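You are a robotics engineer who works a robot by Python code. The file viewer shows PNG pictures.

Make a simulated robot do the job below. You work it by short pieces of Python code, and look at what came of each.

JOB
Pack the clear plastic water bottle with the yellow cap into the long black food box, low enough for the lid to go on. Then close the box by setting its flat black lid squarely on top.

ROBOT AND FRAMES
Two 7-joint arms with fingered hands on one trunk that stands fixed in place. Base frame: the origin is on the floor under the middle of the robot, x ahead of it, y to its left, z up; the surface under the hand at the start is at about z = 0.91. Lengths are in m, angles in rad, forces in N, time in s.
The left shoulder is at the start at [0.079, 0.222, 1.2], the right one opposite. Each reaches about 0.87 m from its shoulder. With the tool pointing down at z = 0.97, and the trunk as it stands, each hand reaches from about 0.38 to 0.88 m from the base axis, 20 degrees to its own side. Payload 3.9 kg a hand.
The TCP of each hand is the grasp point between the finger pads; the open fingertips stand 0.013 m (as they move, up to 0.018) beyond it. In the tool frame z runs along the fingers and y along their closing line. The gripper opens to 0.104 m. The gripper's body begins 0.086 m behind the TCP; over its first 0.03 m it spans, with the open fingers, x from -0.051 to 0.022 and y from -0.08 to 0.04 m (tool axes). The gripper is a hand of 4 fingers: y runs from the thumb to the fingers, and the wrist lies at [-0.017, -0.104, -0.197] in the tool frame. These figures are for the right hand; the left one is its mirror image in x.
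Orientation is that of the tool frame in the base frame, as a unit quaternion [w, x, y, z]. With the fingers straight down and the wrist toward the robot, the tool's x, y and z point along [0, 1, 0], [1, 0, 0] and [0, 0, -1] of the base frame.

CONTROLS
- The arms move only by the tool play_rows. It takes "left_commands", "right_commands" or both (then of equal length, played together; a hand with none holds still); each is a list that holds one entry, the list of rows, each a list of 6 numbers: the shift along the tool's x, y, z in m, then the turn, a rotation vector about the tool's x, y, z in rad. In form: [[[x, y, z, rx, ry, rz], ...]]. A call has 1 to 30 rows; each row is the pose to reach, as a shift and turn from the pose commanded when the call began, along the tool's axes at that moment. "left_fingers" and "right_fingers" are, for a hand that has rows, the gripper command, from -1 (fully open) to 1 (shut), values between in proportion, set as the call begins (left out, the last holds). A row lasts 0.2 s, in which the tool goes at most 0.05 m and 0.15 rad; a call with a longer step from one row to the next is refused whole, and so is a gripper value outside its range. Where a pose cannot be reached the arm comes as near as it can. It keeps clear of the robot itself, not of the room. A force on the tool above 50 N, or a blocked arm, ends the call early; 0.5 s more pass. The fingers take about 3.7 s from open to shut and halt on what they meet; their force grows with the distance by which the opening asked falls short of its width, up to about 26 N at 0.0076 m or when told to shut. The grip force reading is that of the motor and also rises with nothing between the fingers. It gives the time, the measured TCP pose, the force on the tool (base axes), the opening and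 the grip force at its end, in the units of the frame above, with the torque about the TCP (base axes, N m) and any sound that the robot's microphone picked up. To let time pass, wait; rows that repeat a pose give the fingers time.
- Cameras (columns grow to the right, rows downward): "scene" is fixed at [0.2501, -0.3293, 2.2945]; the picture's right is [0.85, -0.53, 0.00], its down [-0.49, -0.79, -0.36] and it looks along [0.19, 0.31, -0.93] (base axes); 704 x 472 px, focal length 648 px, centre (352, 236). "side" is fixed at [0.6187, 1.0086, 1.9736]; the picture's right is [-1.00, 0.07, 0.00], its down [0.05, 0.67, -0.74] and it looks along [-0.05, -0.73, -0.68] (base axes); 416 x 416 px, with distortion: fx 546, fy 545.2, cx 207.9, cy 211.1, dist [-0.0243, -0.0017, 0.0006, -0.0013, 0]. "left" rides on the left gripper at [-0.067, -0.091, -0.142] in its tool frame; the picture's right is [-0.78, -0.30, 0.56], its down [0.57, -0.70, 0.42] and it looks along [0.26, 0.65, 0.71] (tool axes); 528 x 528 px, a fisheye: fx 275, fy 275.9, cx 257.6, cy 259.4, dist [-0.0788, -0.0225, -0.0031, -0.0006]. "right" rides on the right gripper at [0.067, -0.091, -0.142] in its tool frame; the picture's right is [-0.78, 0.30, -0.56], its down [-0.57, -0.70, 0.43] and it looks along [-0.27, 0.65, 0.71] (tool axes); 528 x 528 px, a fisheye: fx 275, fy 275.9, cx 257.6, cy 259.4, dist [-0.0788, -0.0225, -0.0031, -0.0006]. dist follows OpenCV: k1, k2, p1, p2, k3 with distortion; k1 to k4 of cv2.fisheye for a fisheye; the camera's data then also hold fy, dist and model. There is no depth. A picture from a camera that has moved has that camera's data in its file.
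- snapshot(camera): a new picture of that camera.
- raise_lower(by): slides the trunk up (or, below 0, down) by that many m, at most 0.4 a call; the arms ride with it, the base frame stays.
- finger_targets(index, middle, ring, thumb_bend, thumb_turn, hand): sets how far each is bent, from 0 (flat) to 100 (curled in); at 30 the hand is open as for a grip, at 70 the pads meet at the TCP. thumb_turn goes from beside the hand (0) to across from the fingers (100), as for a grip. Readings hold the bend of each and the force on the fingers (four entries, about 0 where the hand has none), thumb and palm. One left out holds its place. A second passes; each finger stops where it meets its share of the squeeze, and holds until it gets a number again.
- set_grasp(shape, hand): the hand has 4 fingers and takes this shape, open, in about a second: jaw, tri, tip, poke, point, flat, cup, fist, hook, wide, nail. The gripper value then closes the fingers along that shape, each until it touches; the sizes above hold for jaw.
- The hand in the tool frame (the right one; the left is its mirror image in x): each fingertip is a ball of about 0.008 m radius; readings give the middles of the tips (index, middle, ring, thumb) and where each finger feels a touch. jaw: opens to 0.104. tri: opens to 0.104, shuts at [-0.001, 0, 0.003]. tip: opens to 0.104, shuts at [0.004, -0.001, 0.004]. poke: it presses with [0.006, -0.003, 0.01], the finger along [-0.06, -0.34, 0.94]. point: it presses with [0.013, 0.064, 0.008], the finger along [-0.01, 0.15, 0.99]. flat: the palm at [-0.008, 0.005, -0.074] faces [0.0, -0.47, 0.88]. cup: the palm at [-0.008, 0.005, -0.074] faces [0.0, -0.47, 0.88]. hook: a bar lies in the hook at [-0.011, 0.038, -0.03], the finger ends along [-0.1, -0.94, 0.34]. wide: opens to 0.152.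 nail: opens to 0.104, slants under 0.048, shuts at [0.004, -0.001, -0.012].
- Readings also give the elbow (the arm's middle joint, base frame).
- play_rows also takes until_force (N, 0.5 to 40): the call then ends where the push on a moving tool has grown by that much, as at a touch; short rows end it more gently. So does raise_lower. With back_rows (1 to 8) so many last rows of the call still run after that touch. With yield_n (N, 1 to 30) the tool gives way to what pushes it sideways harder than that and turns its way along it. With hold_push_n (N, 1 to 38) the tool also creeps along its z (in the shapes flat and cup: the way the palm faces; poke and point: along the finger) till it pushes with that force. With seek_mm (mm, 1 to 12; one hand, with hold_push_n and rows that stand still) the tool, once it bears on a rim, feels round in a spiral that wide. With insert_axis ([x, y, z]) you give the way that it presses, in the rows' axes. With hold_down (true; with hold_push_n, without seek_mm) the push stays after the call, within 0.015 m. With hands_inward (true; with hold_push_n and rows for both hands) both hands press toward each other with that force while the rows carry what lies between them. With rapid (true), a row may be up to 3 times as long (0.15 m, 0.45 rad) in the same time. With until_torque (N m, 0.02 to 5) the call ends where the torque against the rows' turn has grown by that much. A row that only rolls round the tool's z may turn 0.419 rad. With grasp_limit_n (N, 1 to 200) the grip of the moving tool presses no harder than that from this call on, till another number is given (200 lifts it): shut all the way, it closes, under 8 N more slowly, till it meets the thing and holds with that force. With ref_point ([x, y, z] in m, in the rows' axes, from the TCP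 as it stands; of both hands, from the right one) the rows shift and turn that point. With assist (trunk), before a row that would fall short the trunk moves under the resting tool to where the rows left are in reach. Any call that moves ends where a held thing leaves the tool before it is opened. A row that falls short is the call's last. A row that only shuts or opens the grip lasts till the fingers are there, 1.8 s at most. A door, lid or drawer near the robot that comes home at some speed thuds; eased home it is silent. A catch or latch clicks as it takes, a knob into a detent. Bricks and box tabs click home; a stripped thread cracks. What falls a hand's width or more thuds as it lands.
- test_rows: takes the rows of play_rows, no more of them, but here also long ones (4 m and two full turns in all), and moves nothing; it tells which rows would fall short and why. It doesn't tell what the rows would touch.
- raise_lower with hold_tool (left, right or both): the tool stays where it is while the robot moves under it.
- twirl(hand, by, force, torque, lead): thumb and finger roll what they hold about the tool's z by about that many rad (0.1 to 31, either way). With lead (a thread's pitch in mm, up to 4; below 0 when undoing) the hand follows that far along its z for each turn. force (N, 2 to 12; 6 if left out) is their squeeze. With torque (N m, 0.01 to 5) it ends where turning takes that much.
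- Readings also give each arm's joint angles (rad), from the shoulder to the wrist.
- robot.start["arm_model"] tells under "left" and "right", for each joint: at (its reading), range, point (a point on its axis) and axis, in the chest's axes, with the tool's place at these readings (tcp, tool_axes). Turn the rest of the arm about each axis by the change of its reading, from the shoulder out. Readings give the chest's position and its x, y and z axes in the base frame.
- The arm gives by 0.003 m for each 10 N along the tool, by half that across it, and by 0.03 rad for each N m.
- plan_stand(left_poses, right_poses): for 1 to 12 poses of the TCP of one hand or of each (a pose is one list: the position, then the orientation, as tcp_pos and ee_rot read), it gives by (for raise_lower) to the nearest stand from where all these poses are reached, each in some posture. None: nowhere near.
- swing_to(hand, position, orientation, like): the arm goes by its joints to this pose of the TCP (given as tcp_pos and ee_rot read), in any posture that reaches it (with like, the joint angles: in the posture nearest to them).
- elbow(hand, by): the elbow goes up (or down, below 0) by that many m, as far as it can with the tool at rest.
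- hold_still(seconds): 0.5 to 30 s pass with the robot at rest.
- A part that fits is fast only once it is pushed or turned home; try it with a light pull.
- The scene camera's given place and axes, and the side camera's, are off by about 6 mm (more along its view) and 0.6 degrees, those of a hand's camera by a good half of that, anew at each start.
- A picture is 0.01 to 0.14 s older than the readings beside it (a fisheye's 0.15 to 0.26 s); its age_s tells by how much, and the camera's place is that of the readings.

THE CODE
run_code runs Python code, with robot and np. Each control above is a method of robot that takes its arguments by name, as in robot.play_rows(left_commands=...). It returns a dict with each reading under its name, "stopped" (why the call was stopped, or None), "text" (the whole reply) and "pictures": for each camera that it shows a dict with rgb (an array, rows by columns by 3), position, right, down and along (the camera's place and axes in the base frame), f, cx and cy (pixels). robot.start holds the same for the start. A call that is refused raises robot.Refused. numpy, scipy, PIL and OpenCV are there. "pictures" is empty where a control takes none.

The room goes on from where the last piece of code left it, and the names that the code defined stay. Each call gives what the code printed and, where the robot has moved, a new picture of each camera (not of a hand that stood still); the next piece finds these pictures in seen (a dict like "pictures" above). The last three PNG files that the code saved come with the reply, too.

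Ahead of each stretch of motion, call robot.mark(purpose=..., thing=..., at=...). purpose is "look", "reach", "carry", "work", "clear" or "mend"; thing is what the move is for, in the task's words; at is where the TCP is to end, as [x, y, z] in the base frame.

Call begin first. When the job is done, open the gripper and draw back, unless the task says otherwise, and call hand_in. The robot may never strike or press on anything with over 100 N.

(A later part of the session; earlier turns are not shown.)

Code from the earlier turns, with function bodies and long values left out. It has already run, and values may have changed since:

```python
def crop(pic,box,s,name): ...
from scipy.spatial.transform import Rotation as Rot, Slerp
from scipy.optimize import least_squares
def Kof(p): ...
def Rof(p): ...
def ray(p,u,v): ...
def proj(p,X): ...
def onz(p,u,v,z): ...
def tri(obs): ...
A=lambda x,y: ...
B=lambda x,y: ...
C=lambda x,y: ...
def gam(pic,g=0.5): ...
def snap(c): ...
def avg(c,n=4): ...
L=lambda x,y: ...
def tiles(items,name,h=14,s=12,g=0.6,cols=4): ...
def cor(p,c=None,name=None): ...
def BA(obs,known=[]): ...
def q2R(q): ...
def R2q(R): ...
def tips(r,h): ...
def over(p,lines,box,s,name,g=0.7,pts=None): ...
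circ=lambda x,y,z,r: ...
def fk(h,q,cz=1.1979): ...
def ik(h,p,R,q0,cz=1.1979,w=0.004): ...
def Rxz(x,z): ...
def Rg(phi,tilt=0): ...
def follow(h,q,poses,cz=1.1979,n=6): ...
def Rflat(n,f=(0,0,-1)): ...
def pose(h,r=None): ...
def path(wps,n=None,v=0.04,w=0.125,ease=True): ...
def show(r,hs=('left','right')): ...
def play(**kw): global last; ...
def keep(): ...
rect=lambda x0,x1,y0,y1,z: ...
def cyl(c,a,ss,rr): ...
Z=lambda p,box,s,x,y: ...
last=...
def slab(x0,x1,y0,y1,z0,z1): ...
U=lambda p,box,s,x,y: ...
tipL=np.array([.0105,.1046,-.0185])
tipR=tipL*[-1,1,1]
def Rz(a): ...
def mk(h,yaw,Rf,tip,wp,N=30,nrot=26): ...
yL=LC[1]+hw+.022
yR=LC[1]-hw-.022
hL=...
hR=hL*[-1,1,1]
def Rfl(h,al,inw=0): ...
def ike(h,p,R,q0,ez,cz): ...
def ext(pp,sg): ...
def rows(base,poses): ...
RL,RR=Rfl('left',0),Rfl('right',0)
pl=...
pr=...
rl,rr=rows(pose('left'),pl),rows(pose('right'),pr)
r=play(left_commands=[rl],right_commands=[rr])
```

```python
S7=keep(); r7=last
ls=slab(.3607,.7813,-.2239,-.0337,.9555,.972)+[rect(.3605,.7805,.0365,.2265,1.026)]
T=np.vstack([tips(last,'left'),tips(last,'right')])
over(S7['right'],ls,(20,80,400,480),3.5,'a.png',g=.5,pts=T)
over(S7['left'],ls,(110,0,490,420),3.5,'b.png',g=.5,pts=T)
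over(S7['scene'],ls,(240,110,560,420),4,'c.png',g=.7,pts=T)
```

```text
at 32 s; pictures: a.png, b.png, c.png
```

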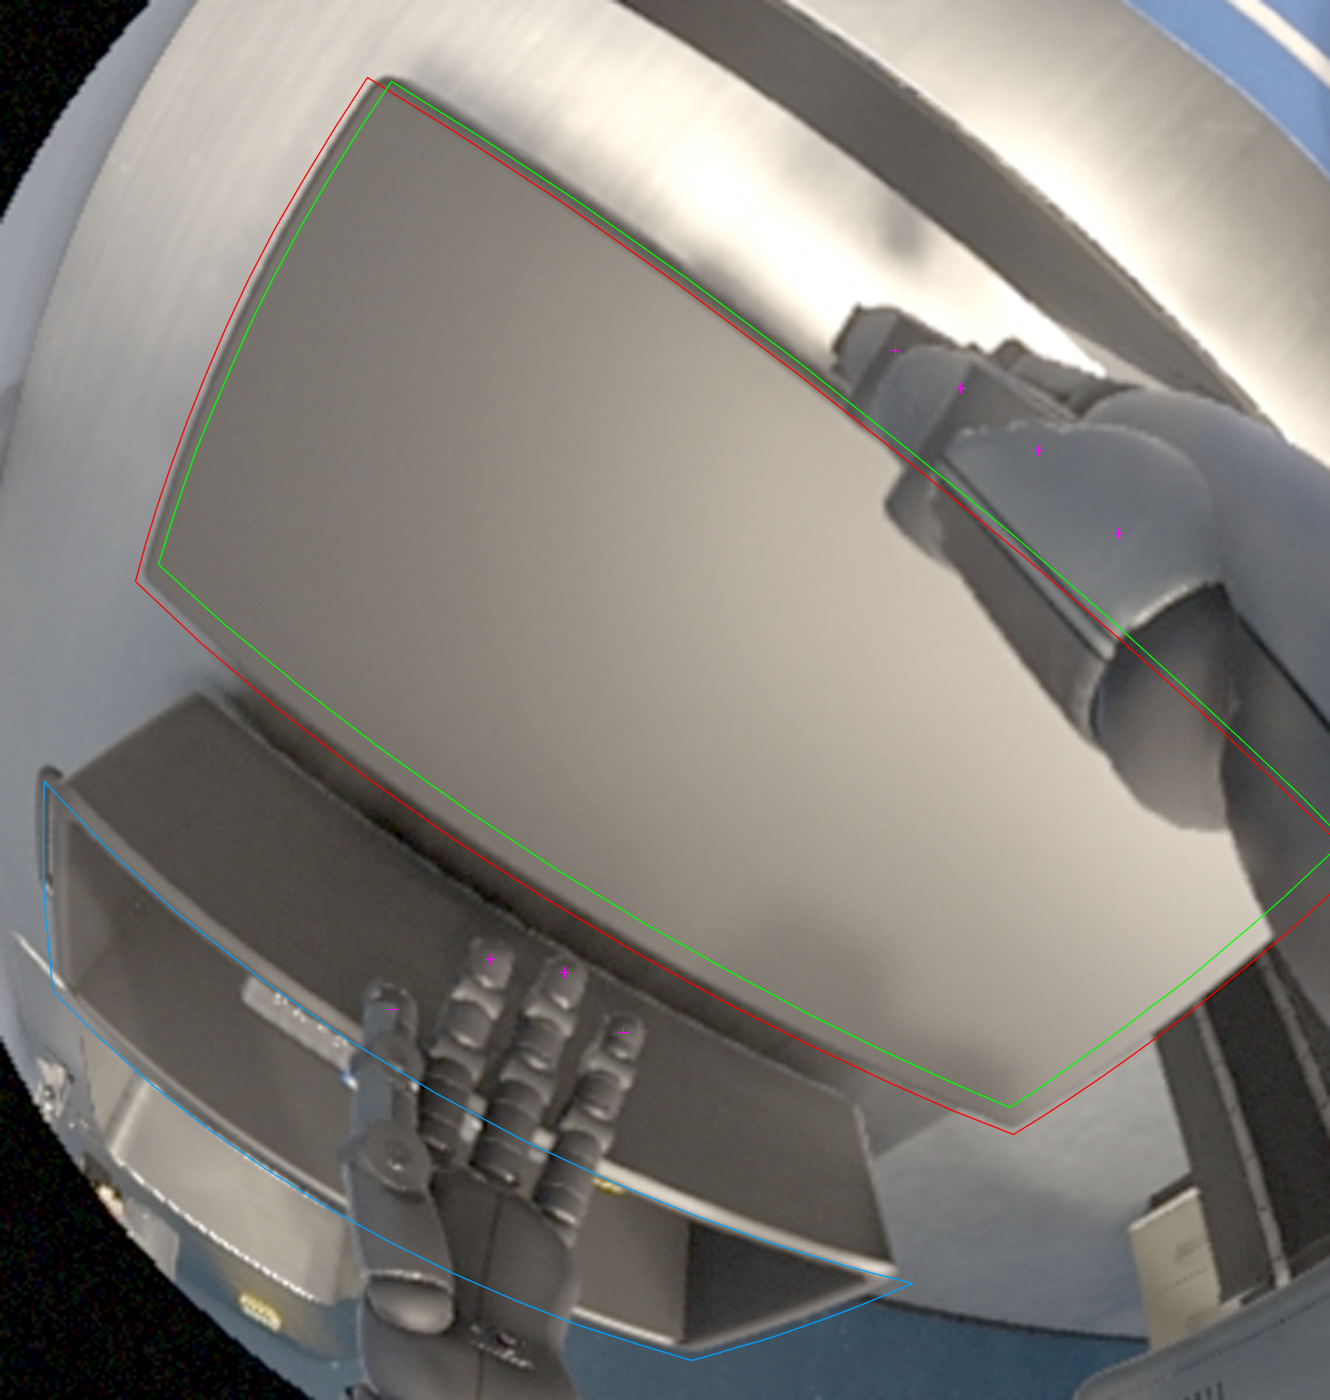

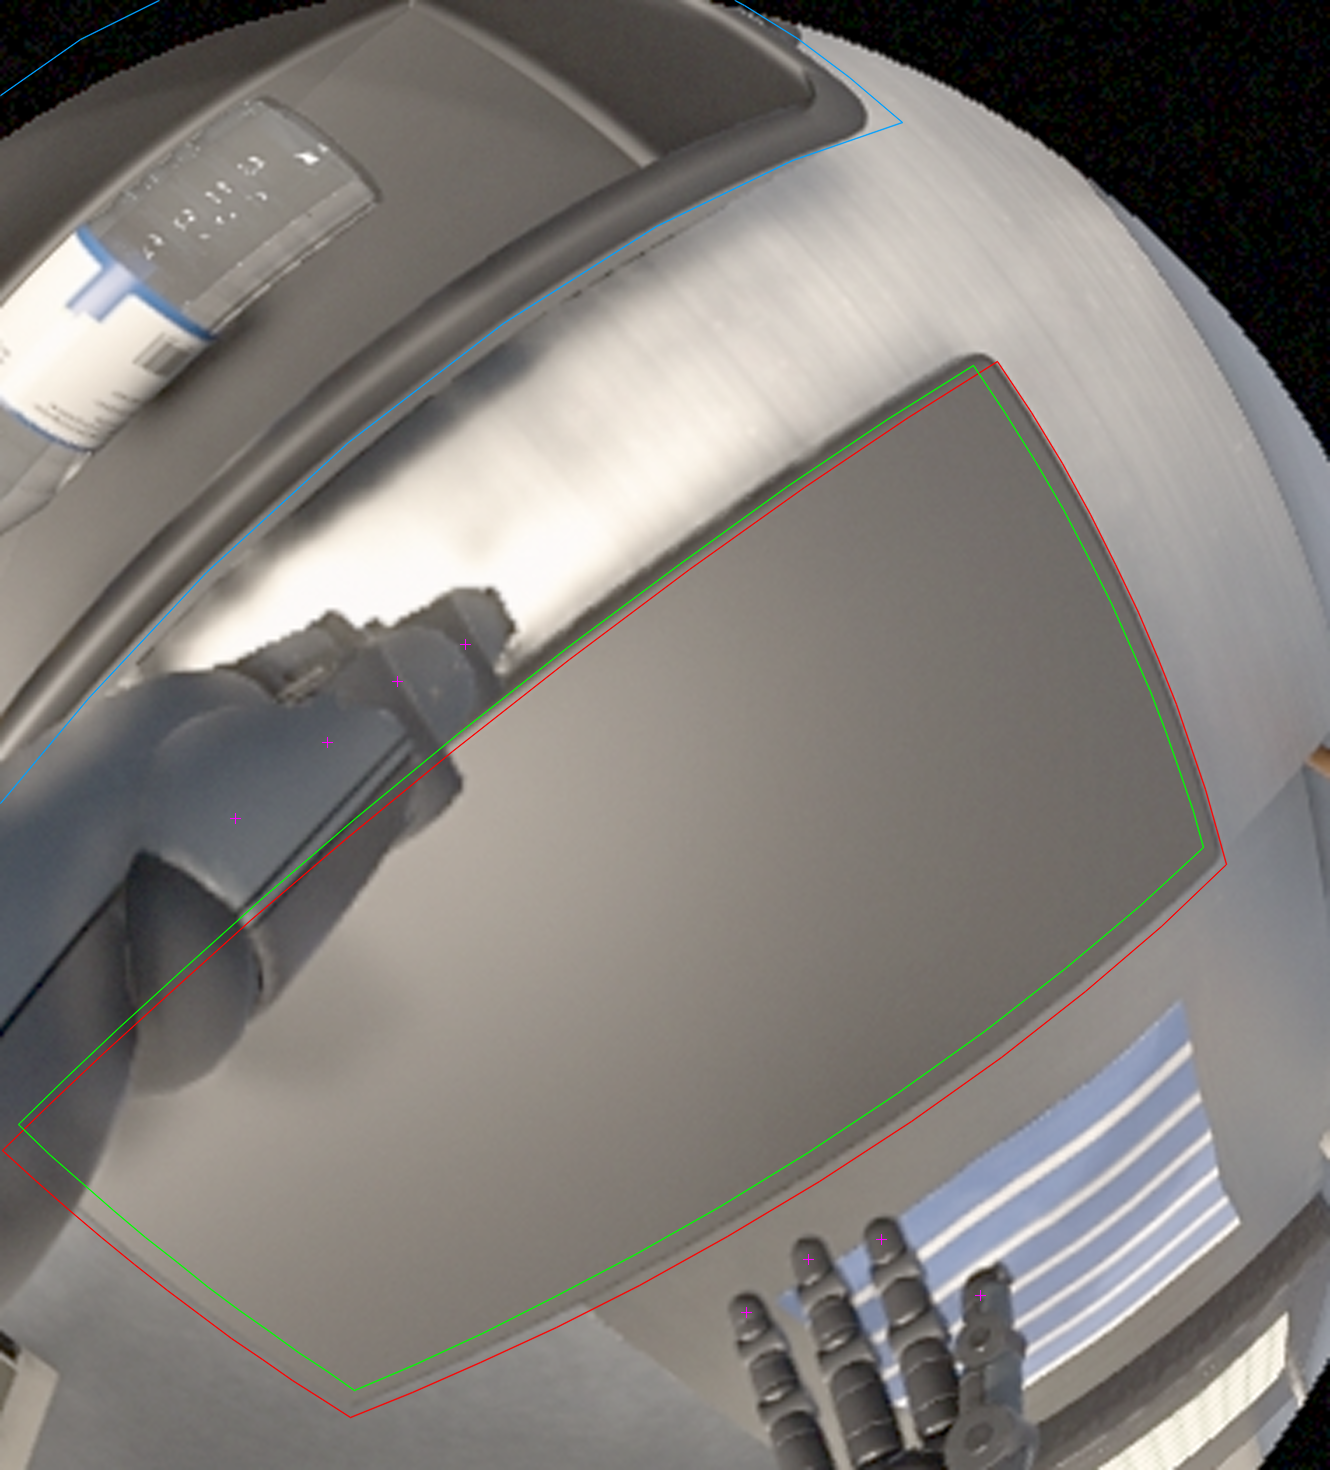

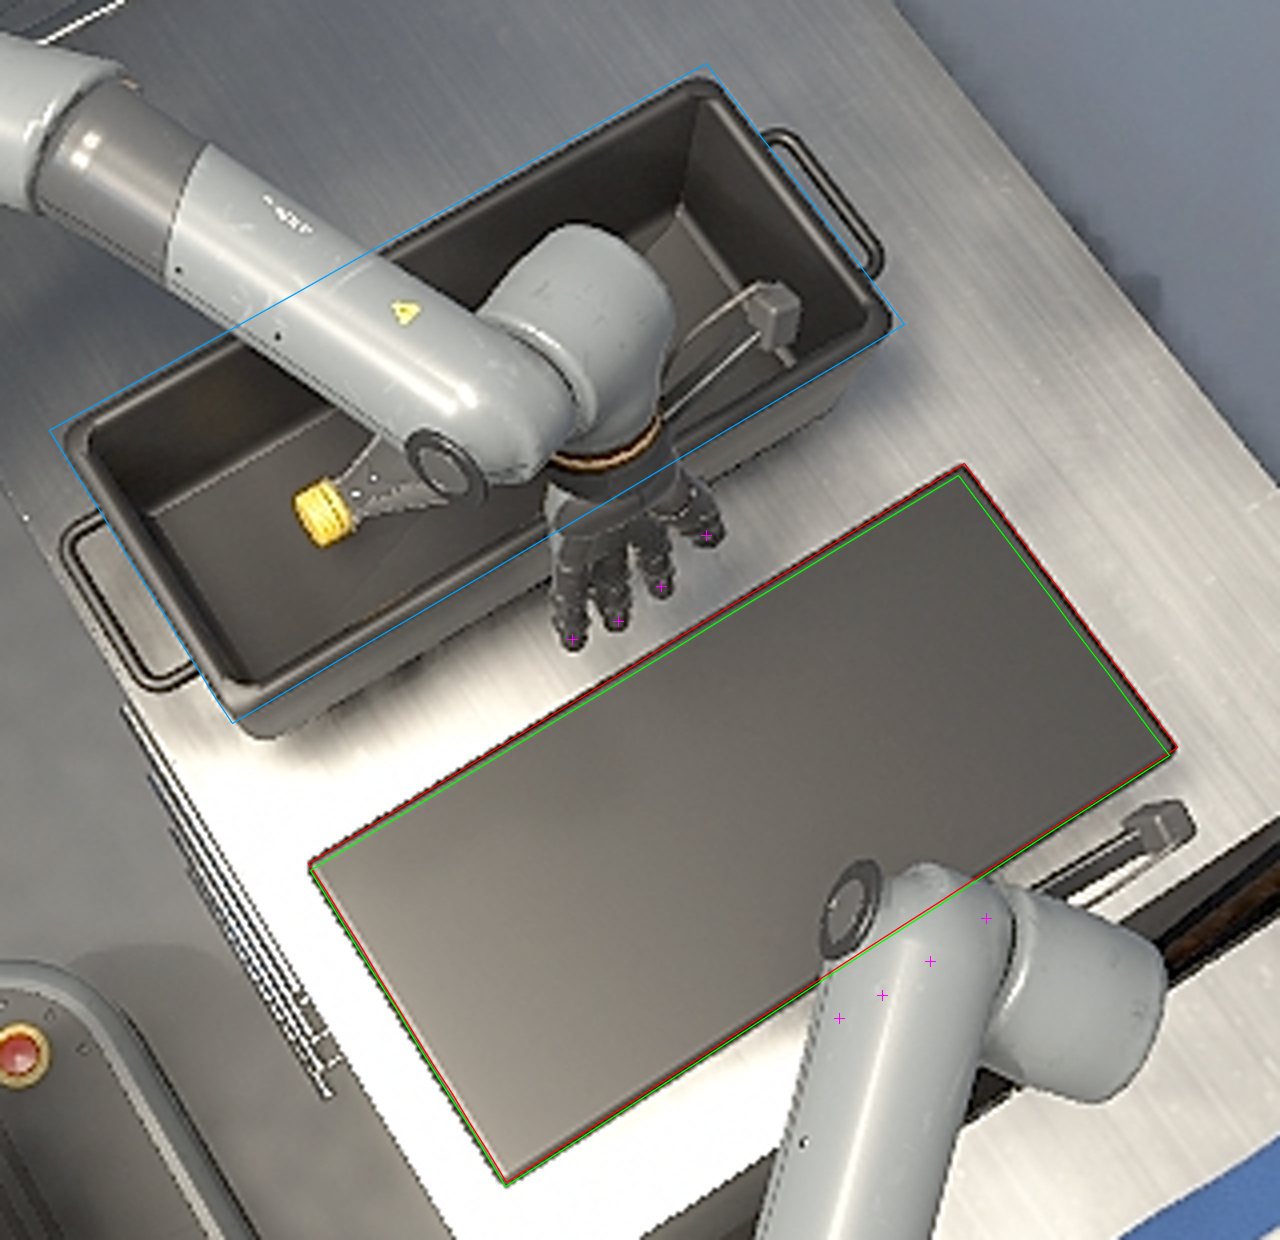

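```python
def tipmean(h):
    return np.mean([np.array(r_[h+'_fingertips'])[:3].mean(0) for r_ in (r7,)],0)
tmL,tmR=tipmean('left'),tipmean('right'); print(tmL,tmR)
LC=np.array([.571,-.128]); zt=.9557
gl=np.array([LC[0],LC[1]+.096+.008+.003,zt])-RL@tmL; gr=np.array([LC[0],LC[1]-.096-.008-.003,zt])-RR@tmR
def both(wl,wr,n,**kw):
    a=path([pose('left')]+wl,n=n); c=path([pose('right')]+wr,n=n)
    return play(left_commands=[rows(pose('left'),a)],right_commands=[rows(pose('right'),c)],**kw)
robot.mark(purpose='reach',thing='flat black lid',at=gr.tolist())
r=both([(gl+[0,.007,.005],RL),(gl,RL)],[(gr+[0,-.007,.005],RR),(gr,RR)],6); show(r); print(tips(r,'left'),tips(r,'right'))
r8=r
ok=r['stopped'] is None and all(abs(tips(r,h)[:3,2].mean()-zt)<.003 for h in('left','right'))
if ok:
    z=[[0.]*6]*8
    r=play(left_commands=[z],right_commands=[z],hold_push_n=12,hands_inward=True); show(r); print(tips(r,'left'),tips(r,'right'))
```

```text
[ 0.011   0.0984 -0.023 ] [-0.0111  0.0994 -0.0224]
t 33.8 stopped None
left {'tcp_pos': [0.5801, -0.0889, 1.0345], 'ee_rot': [0.001, 0.0, 0.857, -0.515], 'ft_force': [-0.1, 0.1, 0.1], 'ft_torque': [-0.01, -0.01, -0.01], 'width': 0.0961, 'grip_force': 0.0, 'shape': 'flat', 'bend': [0.0, 0.0, 0.0, 70.0, 1.0], 'finger forces': [0.0, 0.0, 0.0, 0.0, 0.1, 0.1], 'fingertips': [[-0.0166, 0.0941, -0.0256], [0.0105, 0.1046, -0.0185], [0.039, 0.0964, -0.0248], [-0.0408, 0.056, -0.0465]], 'joint angles': [1.466, 0.775, -1.258, 1.702, 1.773, -1.154, 2.754], 'elbow': [0.361, 0.3254, 1.2296]}
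right {'tcp_pos': [0.5812, -0.1698, 1.0323], 'ee_rot': [-0.511, 0.86, -0.002, 0.0], 'ft_force': [0.1, -0.9, -0.1], 'ft_torque': [-0.02, 0.0, 0.01], 'width': 0.0, 'grip_force': 0.1, 'shape': 'flat', 'bend': [0.0, 0.0, 0.0, 70.0, 2.0], 'finger forces': [0.0, 0.0, 0.0, 0.0, 0.0, 0.0], 'fingertips': [[0.0167, 0.0961, -0.0245], [-0.0113, 0.1057, -0.0197], [-0.0386, 0.0964, -0.0231], [0.0406, 0.0561, -0.0463]], 'joint angles': [1.34, 1.356, -1.255, 1.808, 2.042, -1.23, 2.241], 'elbow': [0.2559, -0.4516, 1.2573]}
["left joints allow a turn about the tool's z of: [6.283, -1.047]", "right joints allow a turn about the tool's z of: [1.396, -1.396]", 'trunk travel left (down, up): [-0.651, 0.289]', 'chest position: [0.0003, -0.0004, 1.1981]']
[[ 0.5968 -0.0221  0.9635]
 [ 0.5697 -0.0235  0.9508]
 [ 0.5412 -0.0218  0.961 ]
 [ 0.6209 -0.0215  1.0069]] [[ 0.5975 -0.2373  0.9596]
 [ 0.5695 -0.2376  0.9489]
 [ 0.5422 -0.236   0.9588]
 [ 0.6215 -0.2374  1.0051]]
t 35.9 stopped None
left {'tcp_pos': [0.5829, -0.0961, 1.032], 'ee_rot': [0.001, -0.001, 0.867, -0.498], 'ft_force': [-0.3, 13.3, -0.8], 'mean force': [-0.48, 7.53, 0.43], 'ft_torque': [0.89, 0.03, -0.11], 'width': 0.0, 'grip_force': 0.0, 'shape': 'flat', 'bend': [0.0, 0.0, 0.0, 70.0, 1.0], 'finger forces': [3.8, 4.5, 4.4, 0.0, 0.0, 0.0], 'fingertips': [[-0.0171, 0.0967, -0.0254], [0.0108, 0.1058, -0.0201], [0.0389, 0.0979, -0.025], [-0.0408, 0.056, -0.0465]], 'touch': [[-0.0176, 0.094, -0.0211], [0.0104, 0.103, -0.0158], [0.0388, 0.0944, -0.02], None], 'joint angles': [1.491, 0.73, -1.271, 1.663, 1.761, -1.185, 2.775], 'elbow': [0.3642, 0.3129, 1.2291]}
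right {'tcp_pos': [0.5828, -0.1608, 1.0318], 'ee_rot': [-0.498, 0.867, -0.003, 0.0], 'ft_force': [0.4, -12.5, -1.3], 'mean force': [-0.1, -8.02, -0.33], 'ft_torque': [-0.87, -0.04, 0.11], 'width': 0.0, 'grip_force': 0.1, 'shape': 'flat', 'bend': [0.0, 0.0, 0.0, 70.0, 2.0], 'finger forces': [5.2, 3.8, 4.1, 0.1, 0.0, 0.0], 'fingertips': [[0.0169, 0.097, -0.0264], [-0.0113, 0.1073, -0.0207], [-0.0392, 0.0979, -0.0249], [0.0406, 0.0561, -0.0463]], 'touch': [[0.0175, 0.0936, -0.0209], [-0.0107, 0.1042, -0.0161], [-0.039, 0.096, -0.0212], None], 'joint angles': [1.356, 1.333, -1.262, 1.817, 2.009, -1.243, 2.285], 'elbow': [0.2592, -0.4506, 1.2557]}
["left joints allow a turn about the tool's z of: [6.283, -1.047]", "right joints allow a turn about the tool's z of: [1.396, -1.396]", 'trunk travel left (down, up): [-0.651, 0.289]', 'chest position: [0.0005, -0.0006, 1.198]']
[[ 0.5999 -0.0254  0.9613]
 [ 0.572  -0.0255  0.9507]
 [ 0.5439 -0.0253  0.96  ]
 [ 0.6235 -0.0276  1.0071]] [[ 0.5991 -0.2326  0.9613]
 [ 0.5709 -0.2327  0.9496]
 [ 0.543  -0.2314  0.9599]
 [ 0.623  -0.2293  1.0065]]
at 36 s; pictures: scene, right, left, side
```

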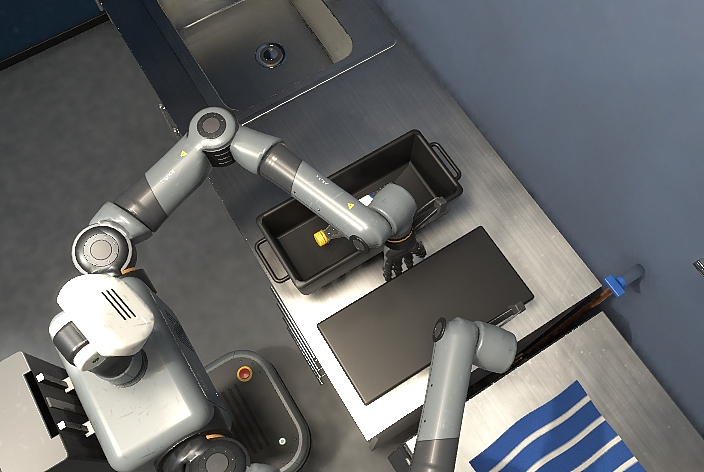

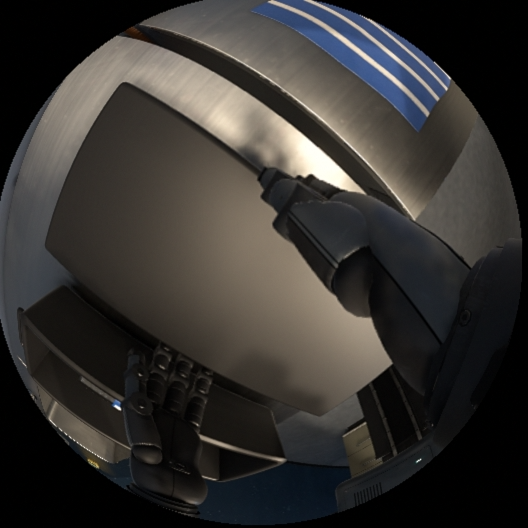

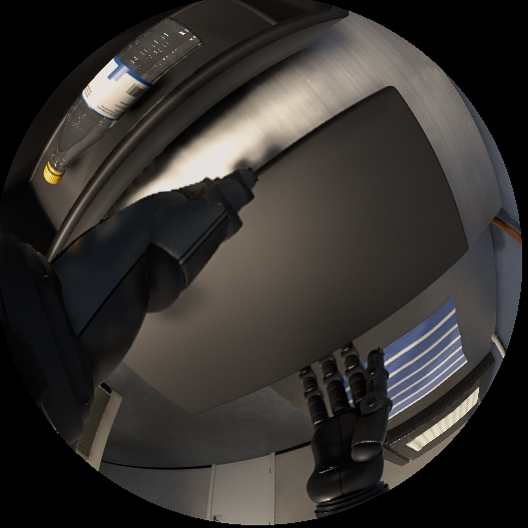

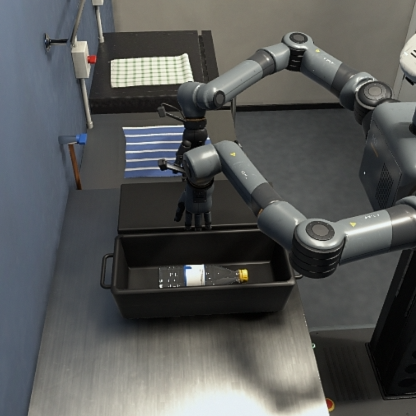

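```python
import re,json
S9=keep(); r9=last
def ttips(rowL,rowR):
    t=robot.test_rows(left_commands=[[rowL]],right_commands=[[rowR]])['text']
    return {h:np.array(json.loads(re.search(h+r' fingertips at the last pose[^:]*: (\[\[.*\]\])',t).group(1))) for h in('left','right')}
def cmdR(d=0.5):
    M={h:np.zeros((3,3)) for h in('left','right')}
    for i in range(3):
        e=[0.]*6; e[i]=d; a=ttips(e,e); e=[-x for x in e]; c=ttips(e,e)
        for h in M: M[h][:,i]=(a[h]-c[h]).mean(0)/(2*d)
    return M
M=cmdR(); print(M['left'],RL,M['right'],RR,sep='\n')
good=all(np.abs(M[h].T@M[h]-np.eye(3)).max()<.01 for h in M)
RC={h:Rot.from_matrix(M[h]).as_matrix() for h in M} if good else None
print(good)
def shift(ds,**kw):
    rr_={h:[[float(x) for x in np.r_[RC[h].T@np.array(d),0,0,0]] for d in ds] for h in RC}
    return play(left_commands=[rr_['left']],right_commands=[rr_['right']],**kw)
if good:
    robot.mark(purpose='carry',thing='flat black lid',at=(pose('right')[0]+[0,0,.11]).tolist())
    zs=np.cumsum([.002,.004,.007,.011,.015,.017,.017,.016,.012,.006,.003])
    r=shift([[0,0,z] for z in zs],hold_push_n=12,hands_inward=True); show(r); print(tips(r,'left'),tips(r,'right'))
```

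```text
[[-1.      0.0023  0.005 ]
 [-0.003   0.473  -0.881 ]
 [-0.0048 -0.881  -0.473 ]]
[[-1.      0.      0.    ]
 [ 0.      0.4711 -0.8821]
 [ 0.     -0.8821 -0.4711]]
[[ 1.     -0.002   0.002 ]
 [-0.0023 -0.4753  0.8795]
 [-0.001  -0.8795 -0.4753]]
[[ 1.      0.      0.    ]
 [ 0.     -0.4711  0.8821]
 [ 0.     -0.8821 -0.4711]]
True
t 38.6 stopped None
left {'tcp_pos': [0.5824, -0.0946, 1.1411], 'ee_rot': [0.003, 0.0, 0.865, -0.501], 'ft_force': [0.0, 11.0, -2.4], 'ft_torque': [0.69, 0.01, -0.13], 'width': 0.0, 'grip_force': 0.2, 'shape': 'flat', 'bend': [0.0, 0.0, 0.0, 70.0, 1.0], 'finger forces': [4.3, 3.3, 3.8, 0.0, 0.1, 0.0], 'fingertips': [[-0.018, 0.0958, -0.0247], [0.0107, 0.106, -0.0189], [0.0385, 0.0971, -0.0242], [-0.0408, 0.056, -0.0465]], 'touch': [[-0.0162, 0.0931, -0.018], [0.011, 0.1029, -0.0142], [0.0385, 0.094, -0.0196], None], 'joint angles': [1.618, 0.756, -1.133, 1.609, 1.885, -1.367, 2.786], 'elbow': [0.3588, 0.3052, 1.2738]}
right {'tcp_pos': [0.5834, -0.1631, 1.1418], 'ee_rot': [-0.499, 0.866, -0.003, -0.001], 'ft_force': [-0.2, -10.5, -2.0], 'ft_torque': [-0.74, -0.02, 0.11], 'width': 0.0, 'grip_force': 0.0, 'shape': 'flat', 'bend': [0.0, 0.0, 0.0, 70.0, 2.0], 'finger forces': [4.8, 2.7, 3.7, 0.0, 0.0, 0.0], 'fingertips': [[0.0171, 0.0959, -0.0236], [-0.0106, 0.1059, -0.0193], [-0.0385, 0.0975, -0.0239], [0.0406, 0.0561, -0.0463]], 'touch': [[0.0166, 0.0923, -0.0207], [-0.0119, 0.1018, -0.015], [-0.039, 0.0934, -0.019], None], 'joint angles': [1.491, 1.353, -1.141, 1.742, 2.119, -1.461, 2.328], 'elbow': [0.2584, -0.4467, 1.2847]}
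["left joints allow a turn about the tool's z of: [6.283, -0.873]", "right joints allow a turn about the tool's z of: [1.222, -1.571]", 'trunk travel left (down, up): [-0.651, 0.289]', 'chest position: [0.0008, -0.0006, 1.198]']
[[ 0.6006 -0.0254  1.0704]
 [ 0.5719 -0.0255  1.0585]
 [ 0.5441 -0.0254  1.0687]
 [ 0.6231 -0.0263  1.1159]] [[ 0.5999 -0.2317  1.0706]
 [ 0.5721 -0.2329  1.0599]
 [ 0.5443 -0.2325  1.0696]
 [ 0.6236 -0.2315  1.1163]]
at 39 s; pictures: scene, right, left, side
```

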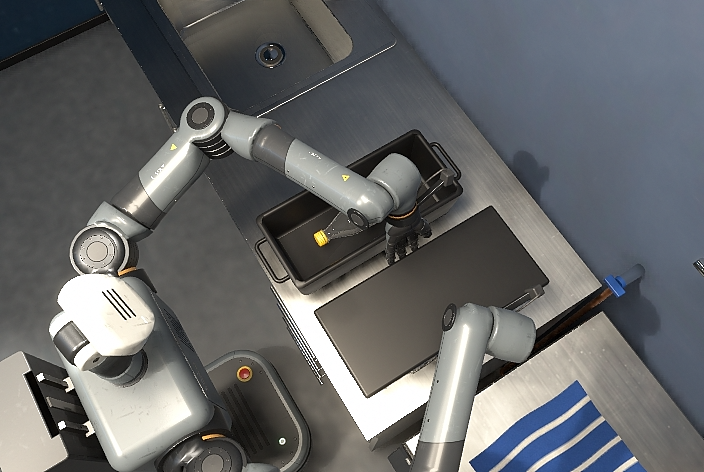

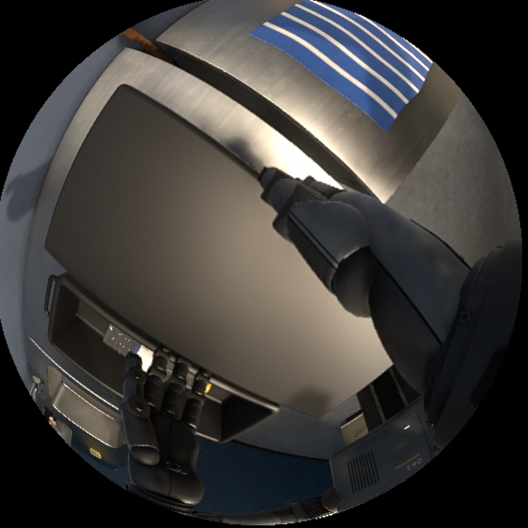

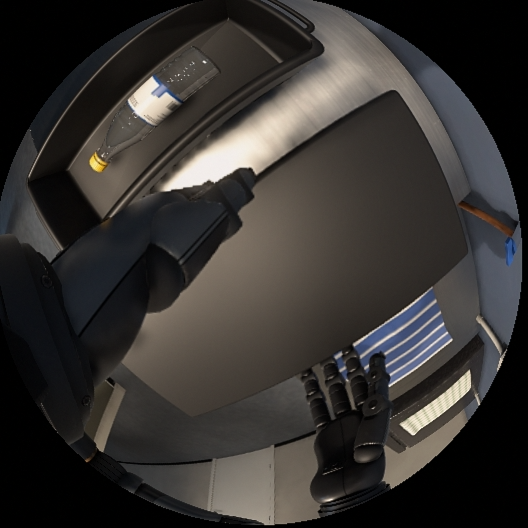

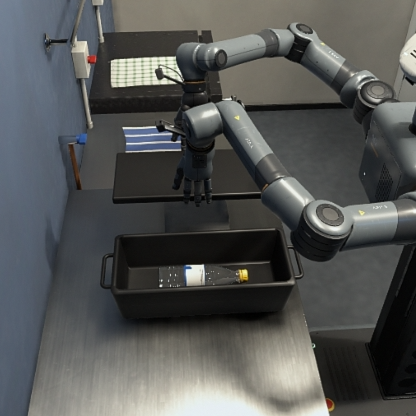

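```python
S10=keep(); r10=last
ls=slab(.3612,.7818,-.2252,-.0325,1.061,1.078)+[rect(.3605,.7805,.0365,.2265,1.024)]
T=np.vstack([tips(last,'left'),tips(last,'right')])
over(S10['right'],ls,(20,70,400,480),3,'a.png',g=.5,pts=T)
over(S10['left'],ls,(10,0,490,430),2.8,'b.png',g=.5,pts=T)
over(S10['side'],ls,(90,130,320,330),5.5,'c.png',g=.5,pts=T)
```

```text
at 39 s; pictures: a.png, b.png, c.png
```

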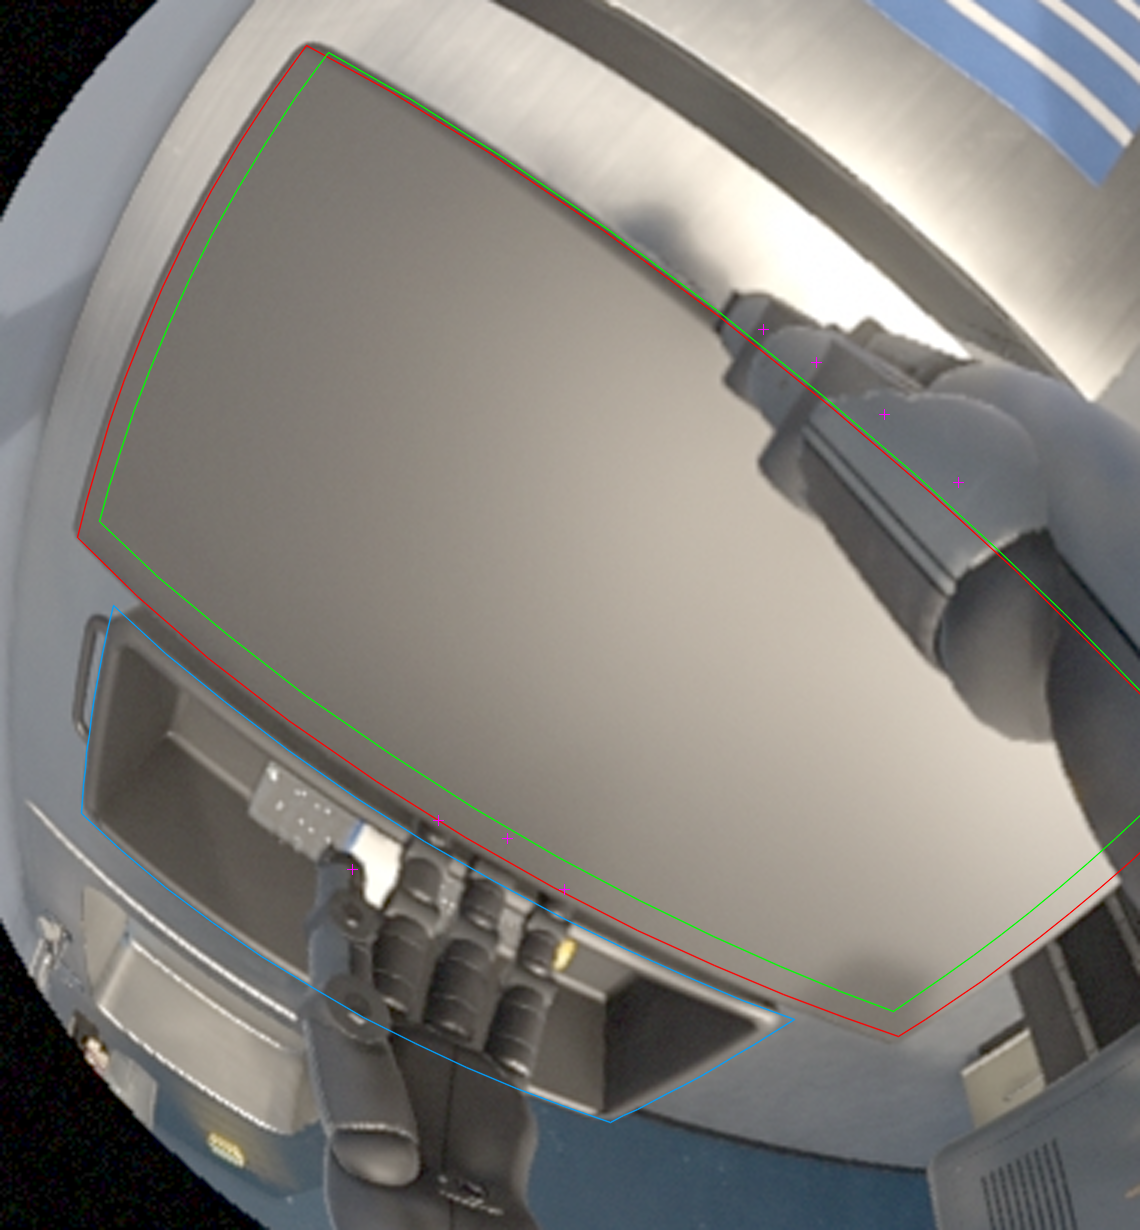

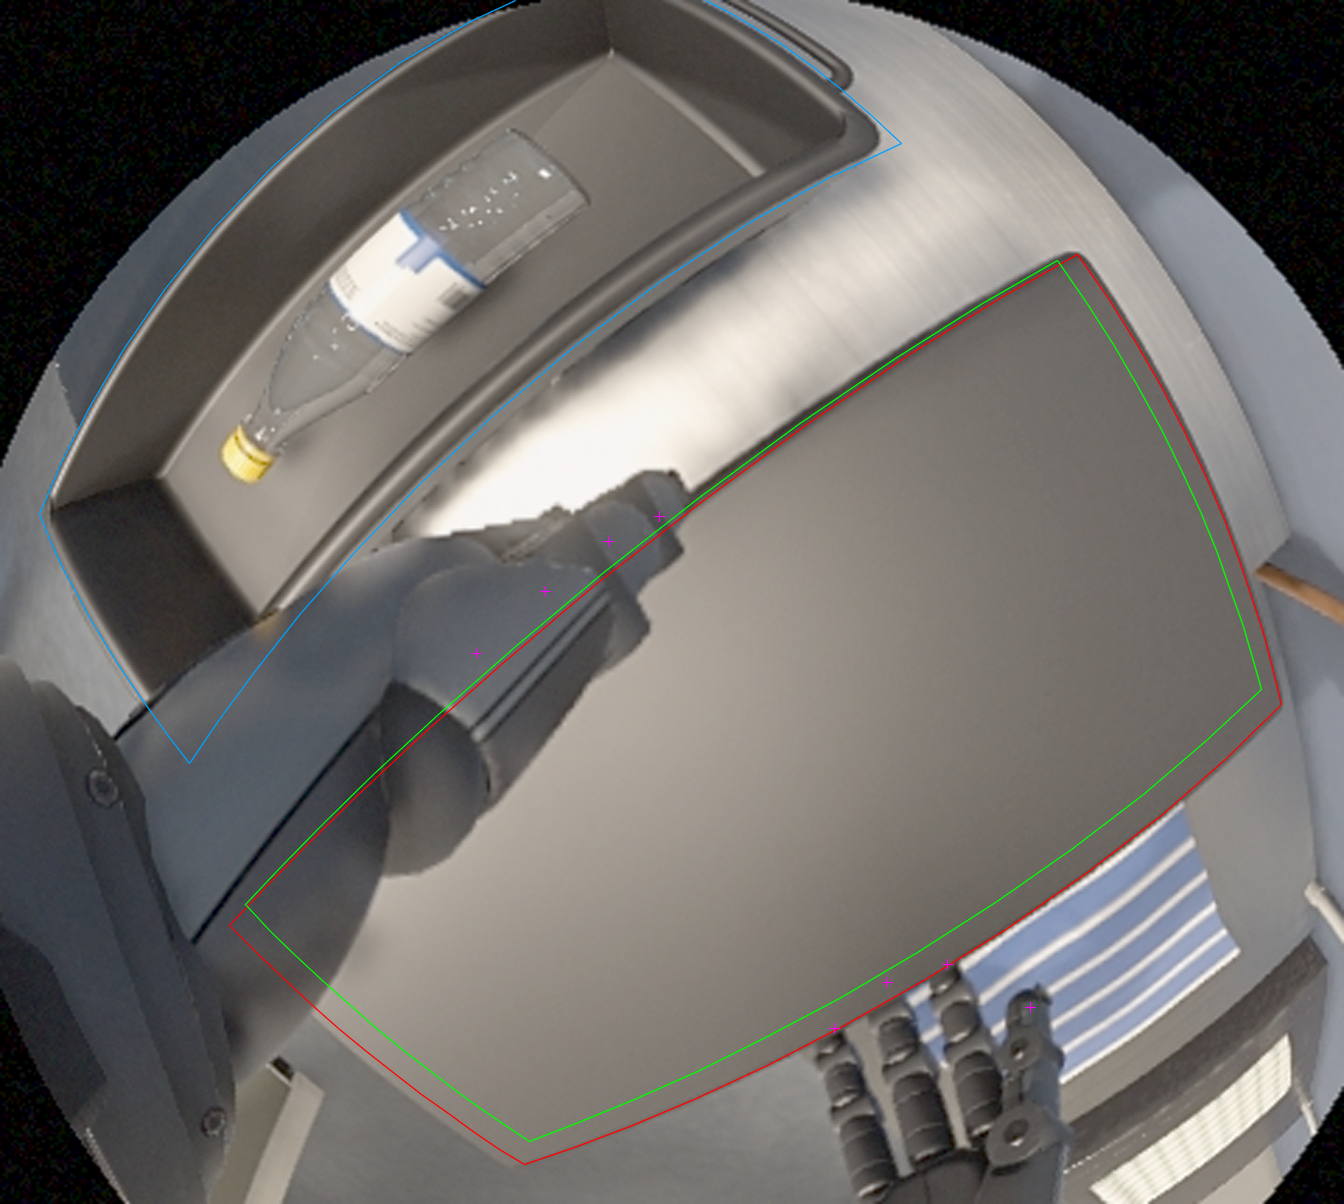

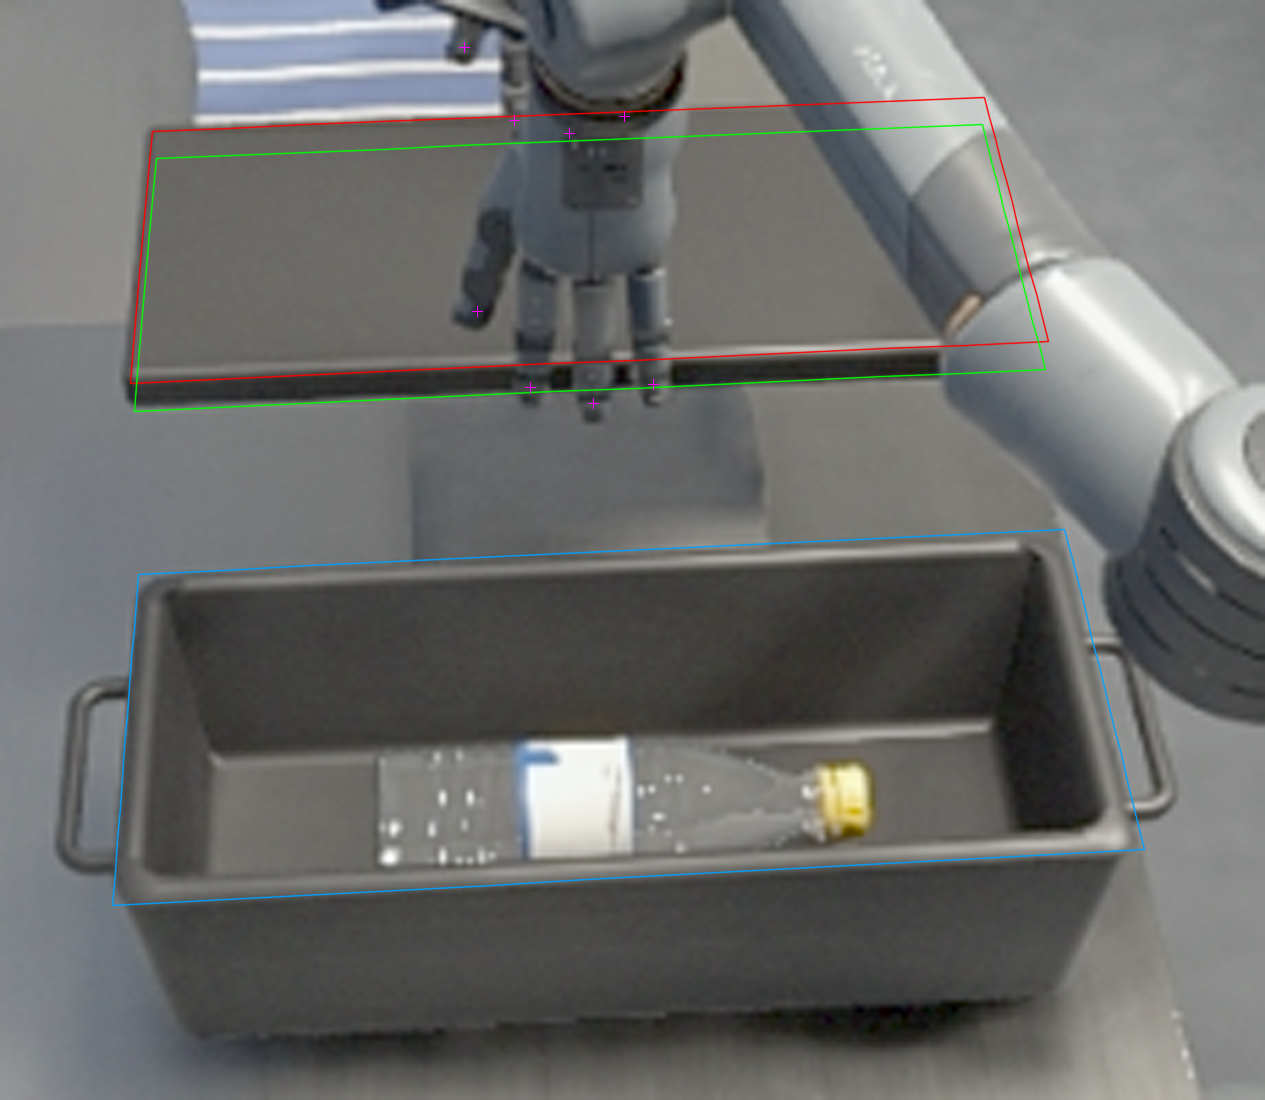

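```python
M=cmdR(); RC={h:Rot.from_matrix(M[h]).as_matrix() for h in M}; print(RC)
I3=np.eye(3)
ds=[p for p,_ in path([([0,0,0],I3),([-.001,.235,0],I3),([-.001,.258,-.006],I3),([-.001,.261,-.019],I3)],v=0.014)]
rr_={h:[[float(x) for x in np.r_[RC[h].T@d,0,0,0]] for d in ds] for h in RC}
t=robot.test_rows(left_commands=[rr_['left']],right_commands=[rr_['right']])['text']; print(len(ds),t)
if t.startswith('every row'):
    robot.mark(purpose='carry',thing='flat black lid',at=(pose('right')[0]+[-.001,.261,-.039]).tolist())
    r=shift(ds,hold_push_n=12,hands_inward=True); show(r); print(tips(r,'left'),tips(r,'right'))
```

```text
{'left': array([[-1.    ,  0.0027,  0.0051],
       [-0.0032,  0.4729, -0.8811],
       [-0.0048, -0.8811, -0.4729]]), 'right': array([[ 1.    , -0.0019,  0.0015],
       [-0.0022, -0.4754,  0.8798],
       [-0.001 , -0.8798, -0.4754]])}
22 every row is in reach
left fingertips at the last pose, as now bent (base frame): [[0.597, 0.228, 1.051], [0.569, 0.228, 1.04], [0.541, 0.228, 1.05], [0.621, 0.228, 1.097]]
right fingertips at the last pose, as now bent (base frame): [[0.597, 0.037, 1.051], [0.569, 0.037, 1.04], [0.541, 0.037, 1.05], [0.621, 0.037, 1.096]]
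t 43.5 stopped None
left {'tcp_pos': [0.5776, 0.1332, 1.1264], 'ee_rot': [0.004, 0.001, 0.858, -0.513], 'ft_force': [0.8, 0.1, -1.1], 'ft_torque': [-0.01, 0.04, 0.03], 'width': 0.0, 'grip_force': 0.1, 'shape': 'flat', 'bend': [0.0, 0.0, 1.0, 70.0, 1.0], 'finger forces': [0.0, 0.1, 0.0, 0.0, 0.0, 0.1], 'fingertips': [[-0.0165, 0.0954, -0.0241], [0.0107, 0.106, -0.0189], [0.0378, 0.0945, -0.0201], [-0.0408, 0.056, -0.0465]], 'joint angles': [1.326, 1.292, -0.974, 1.796, 2.03, -1.442, 2.405], 'elbow': [0.2667, 0.4451, 1.2566]}
right {'tcp_pos': [0.578, 0.1307, 1.1321], 'ee_rot': [-0.491, 0.871, -0.003, 0.001], 'ft_force': [-0.7, -6.5, 18.1], 'ft_torque': [-1.83, 0.33, -0.04], 'width': 0.0, 'grip_force': 0.1, 'shape': 'flat', 'bend': [1.0, 0.0, 2.0, 70.0, 2.0], 'finger forces': [0.0, 18.7, 0.0, 0.1, 0.0, 0.0], 'fingertips': [[0.0161, 0.0925, -0.0211], [-0.0106, 0.1086, -0.0221], [-0.0379, 0.0927, -0.0187], [0.0406, 0.0561, -0.0463]], 'touch': [None, [-0.0108, 0.1104, -0.0175], None, None], 'joint angles': [1.681, 0.649, -1.204, 1.525, 1.892, -1.337, 2.81], 'elbow': [0.3685, -0.2723, 1.2809]}
["left joints allow a turn about the tool's z of: [1.571, -1.222]", "right joints allow a turn about the tool's z of: [0.873, -6.283]", 'trunk travel left (down, up): [-0.651, 0.289]', 'chest position: [-0.0016, -0.0019, 1.1981]']
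[[0.5945 0.1996 1.0539]
 [0.5674 0.2    1.0419]
 [0.5402 0.1955 1.0524]
 [0.6185 0.2008 1.0994]] [[0.5936 0.0647 1.0639]
 [0.5668 0.0556 1.0506]
 [0.5396 0.0669 1.0625]
 [0.6181 0.0618 1.108 ]]
at 44 s; pictures: scene, right, left, side
```

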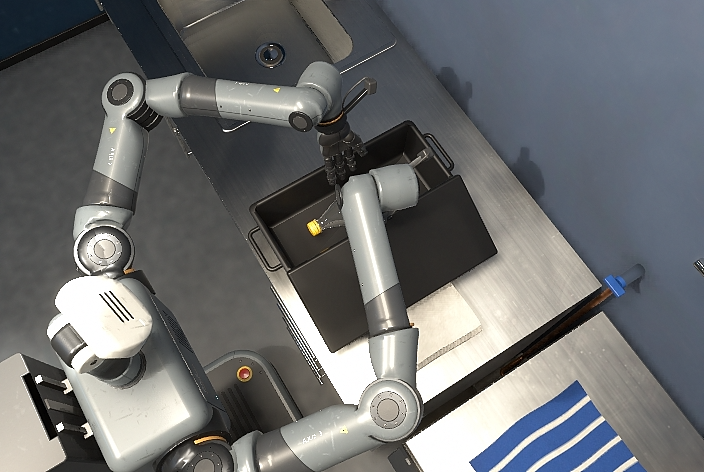

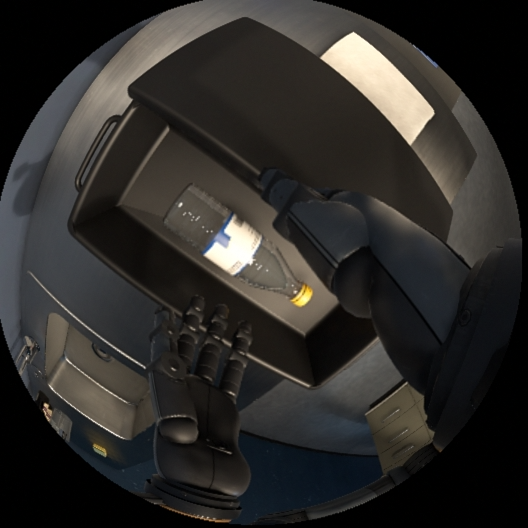

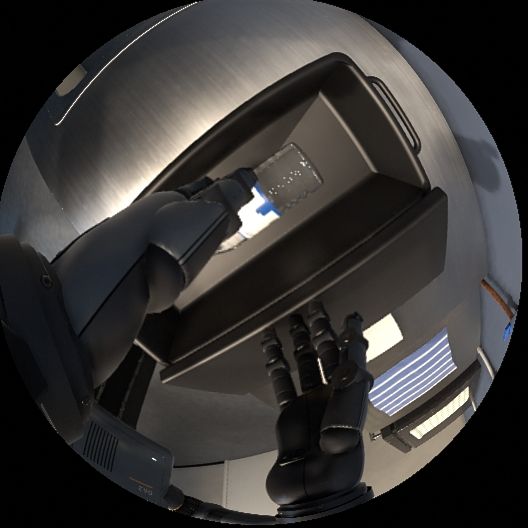

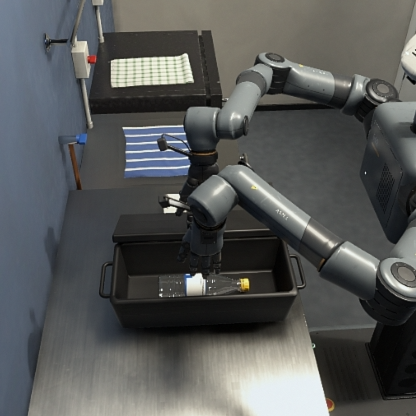

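```python
S11=keep(); r11=last
print(last['text'][-600:])
T=np.vstack([tips(last,'left'),tips(last,'right')])
ls=[rect(.3605,.7805,.0365+.024,.2265+.024,1.024)]
over(S11['right'],ls,(50,0,500,400),3,'a.png',g=.45,pts=T)
over(S11['left'],ls,(120,30,480,420),3.4,'b.png',g=.45,pts=T)
over(S11['scene'],ls,(235,105,515,385),4.5,'c.png',g=.6,pts=T)
```

```text
0, 0.0]
right_fingertips: [[0.0161, 0.0925, -0.0211], [-0.0106, 0.1086, -0.0221], [-0.0379, 0.0927, -0.0187], [0.0406, 0.0561, -0.0463]]
right_touch: [-, [-0.0108, 0.1104, -0.0175], -, -]
right_joint angles: [1.681, 0.649, -1.204, 1.525, 1.892, -1.337, 2.81]
right_elbow: [0.3685, -0.2723, 1.2809]
left joints allow a turn about the tool's z of: [1.571, -1.222]
right joints allow a turn about the tool's z of: [0.873, -6.283]
trunk travel left (down, up): [-0.651, 0.289]
chest position: [-0.0016, -0.0019, 1.1981]
chest axes: [[1.0, -0.0002, 0.0022], [0.0001, 1.0, 0.0012], [-0.0022, -0.0012, 1.0]]
at 44 s; pictures: a.png, b.png, c.png
```

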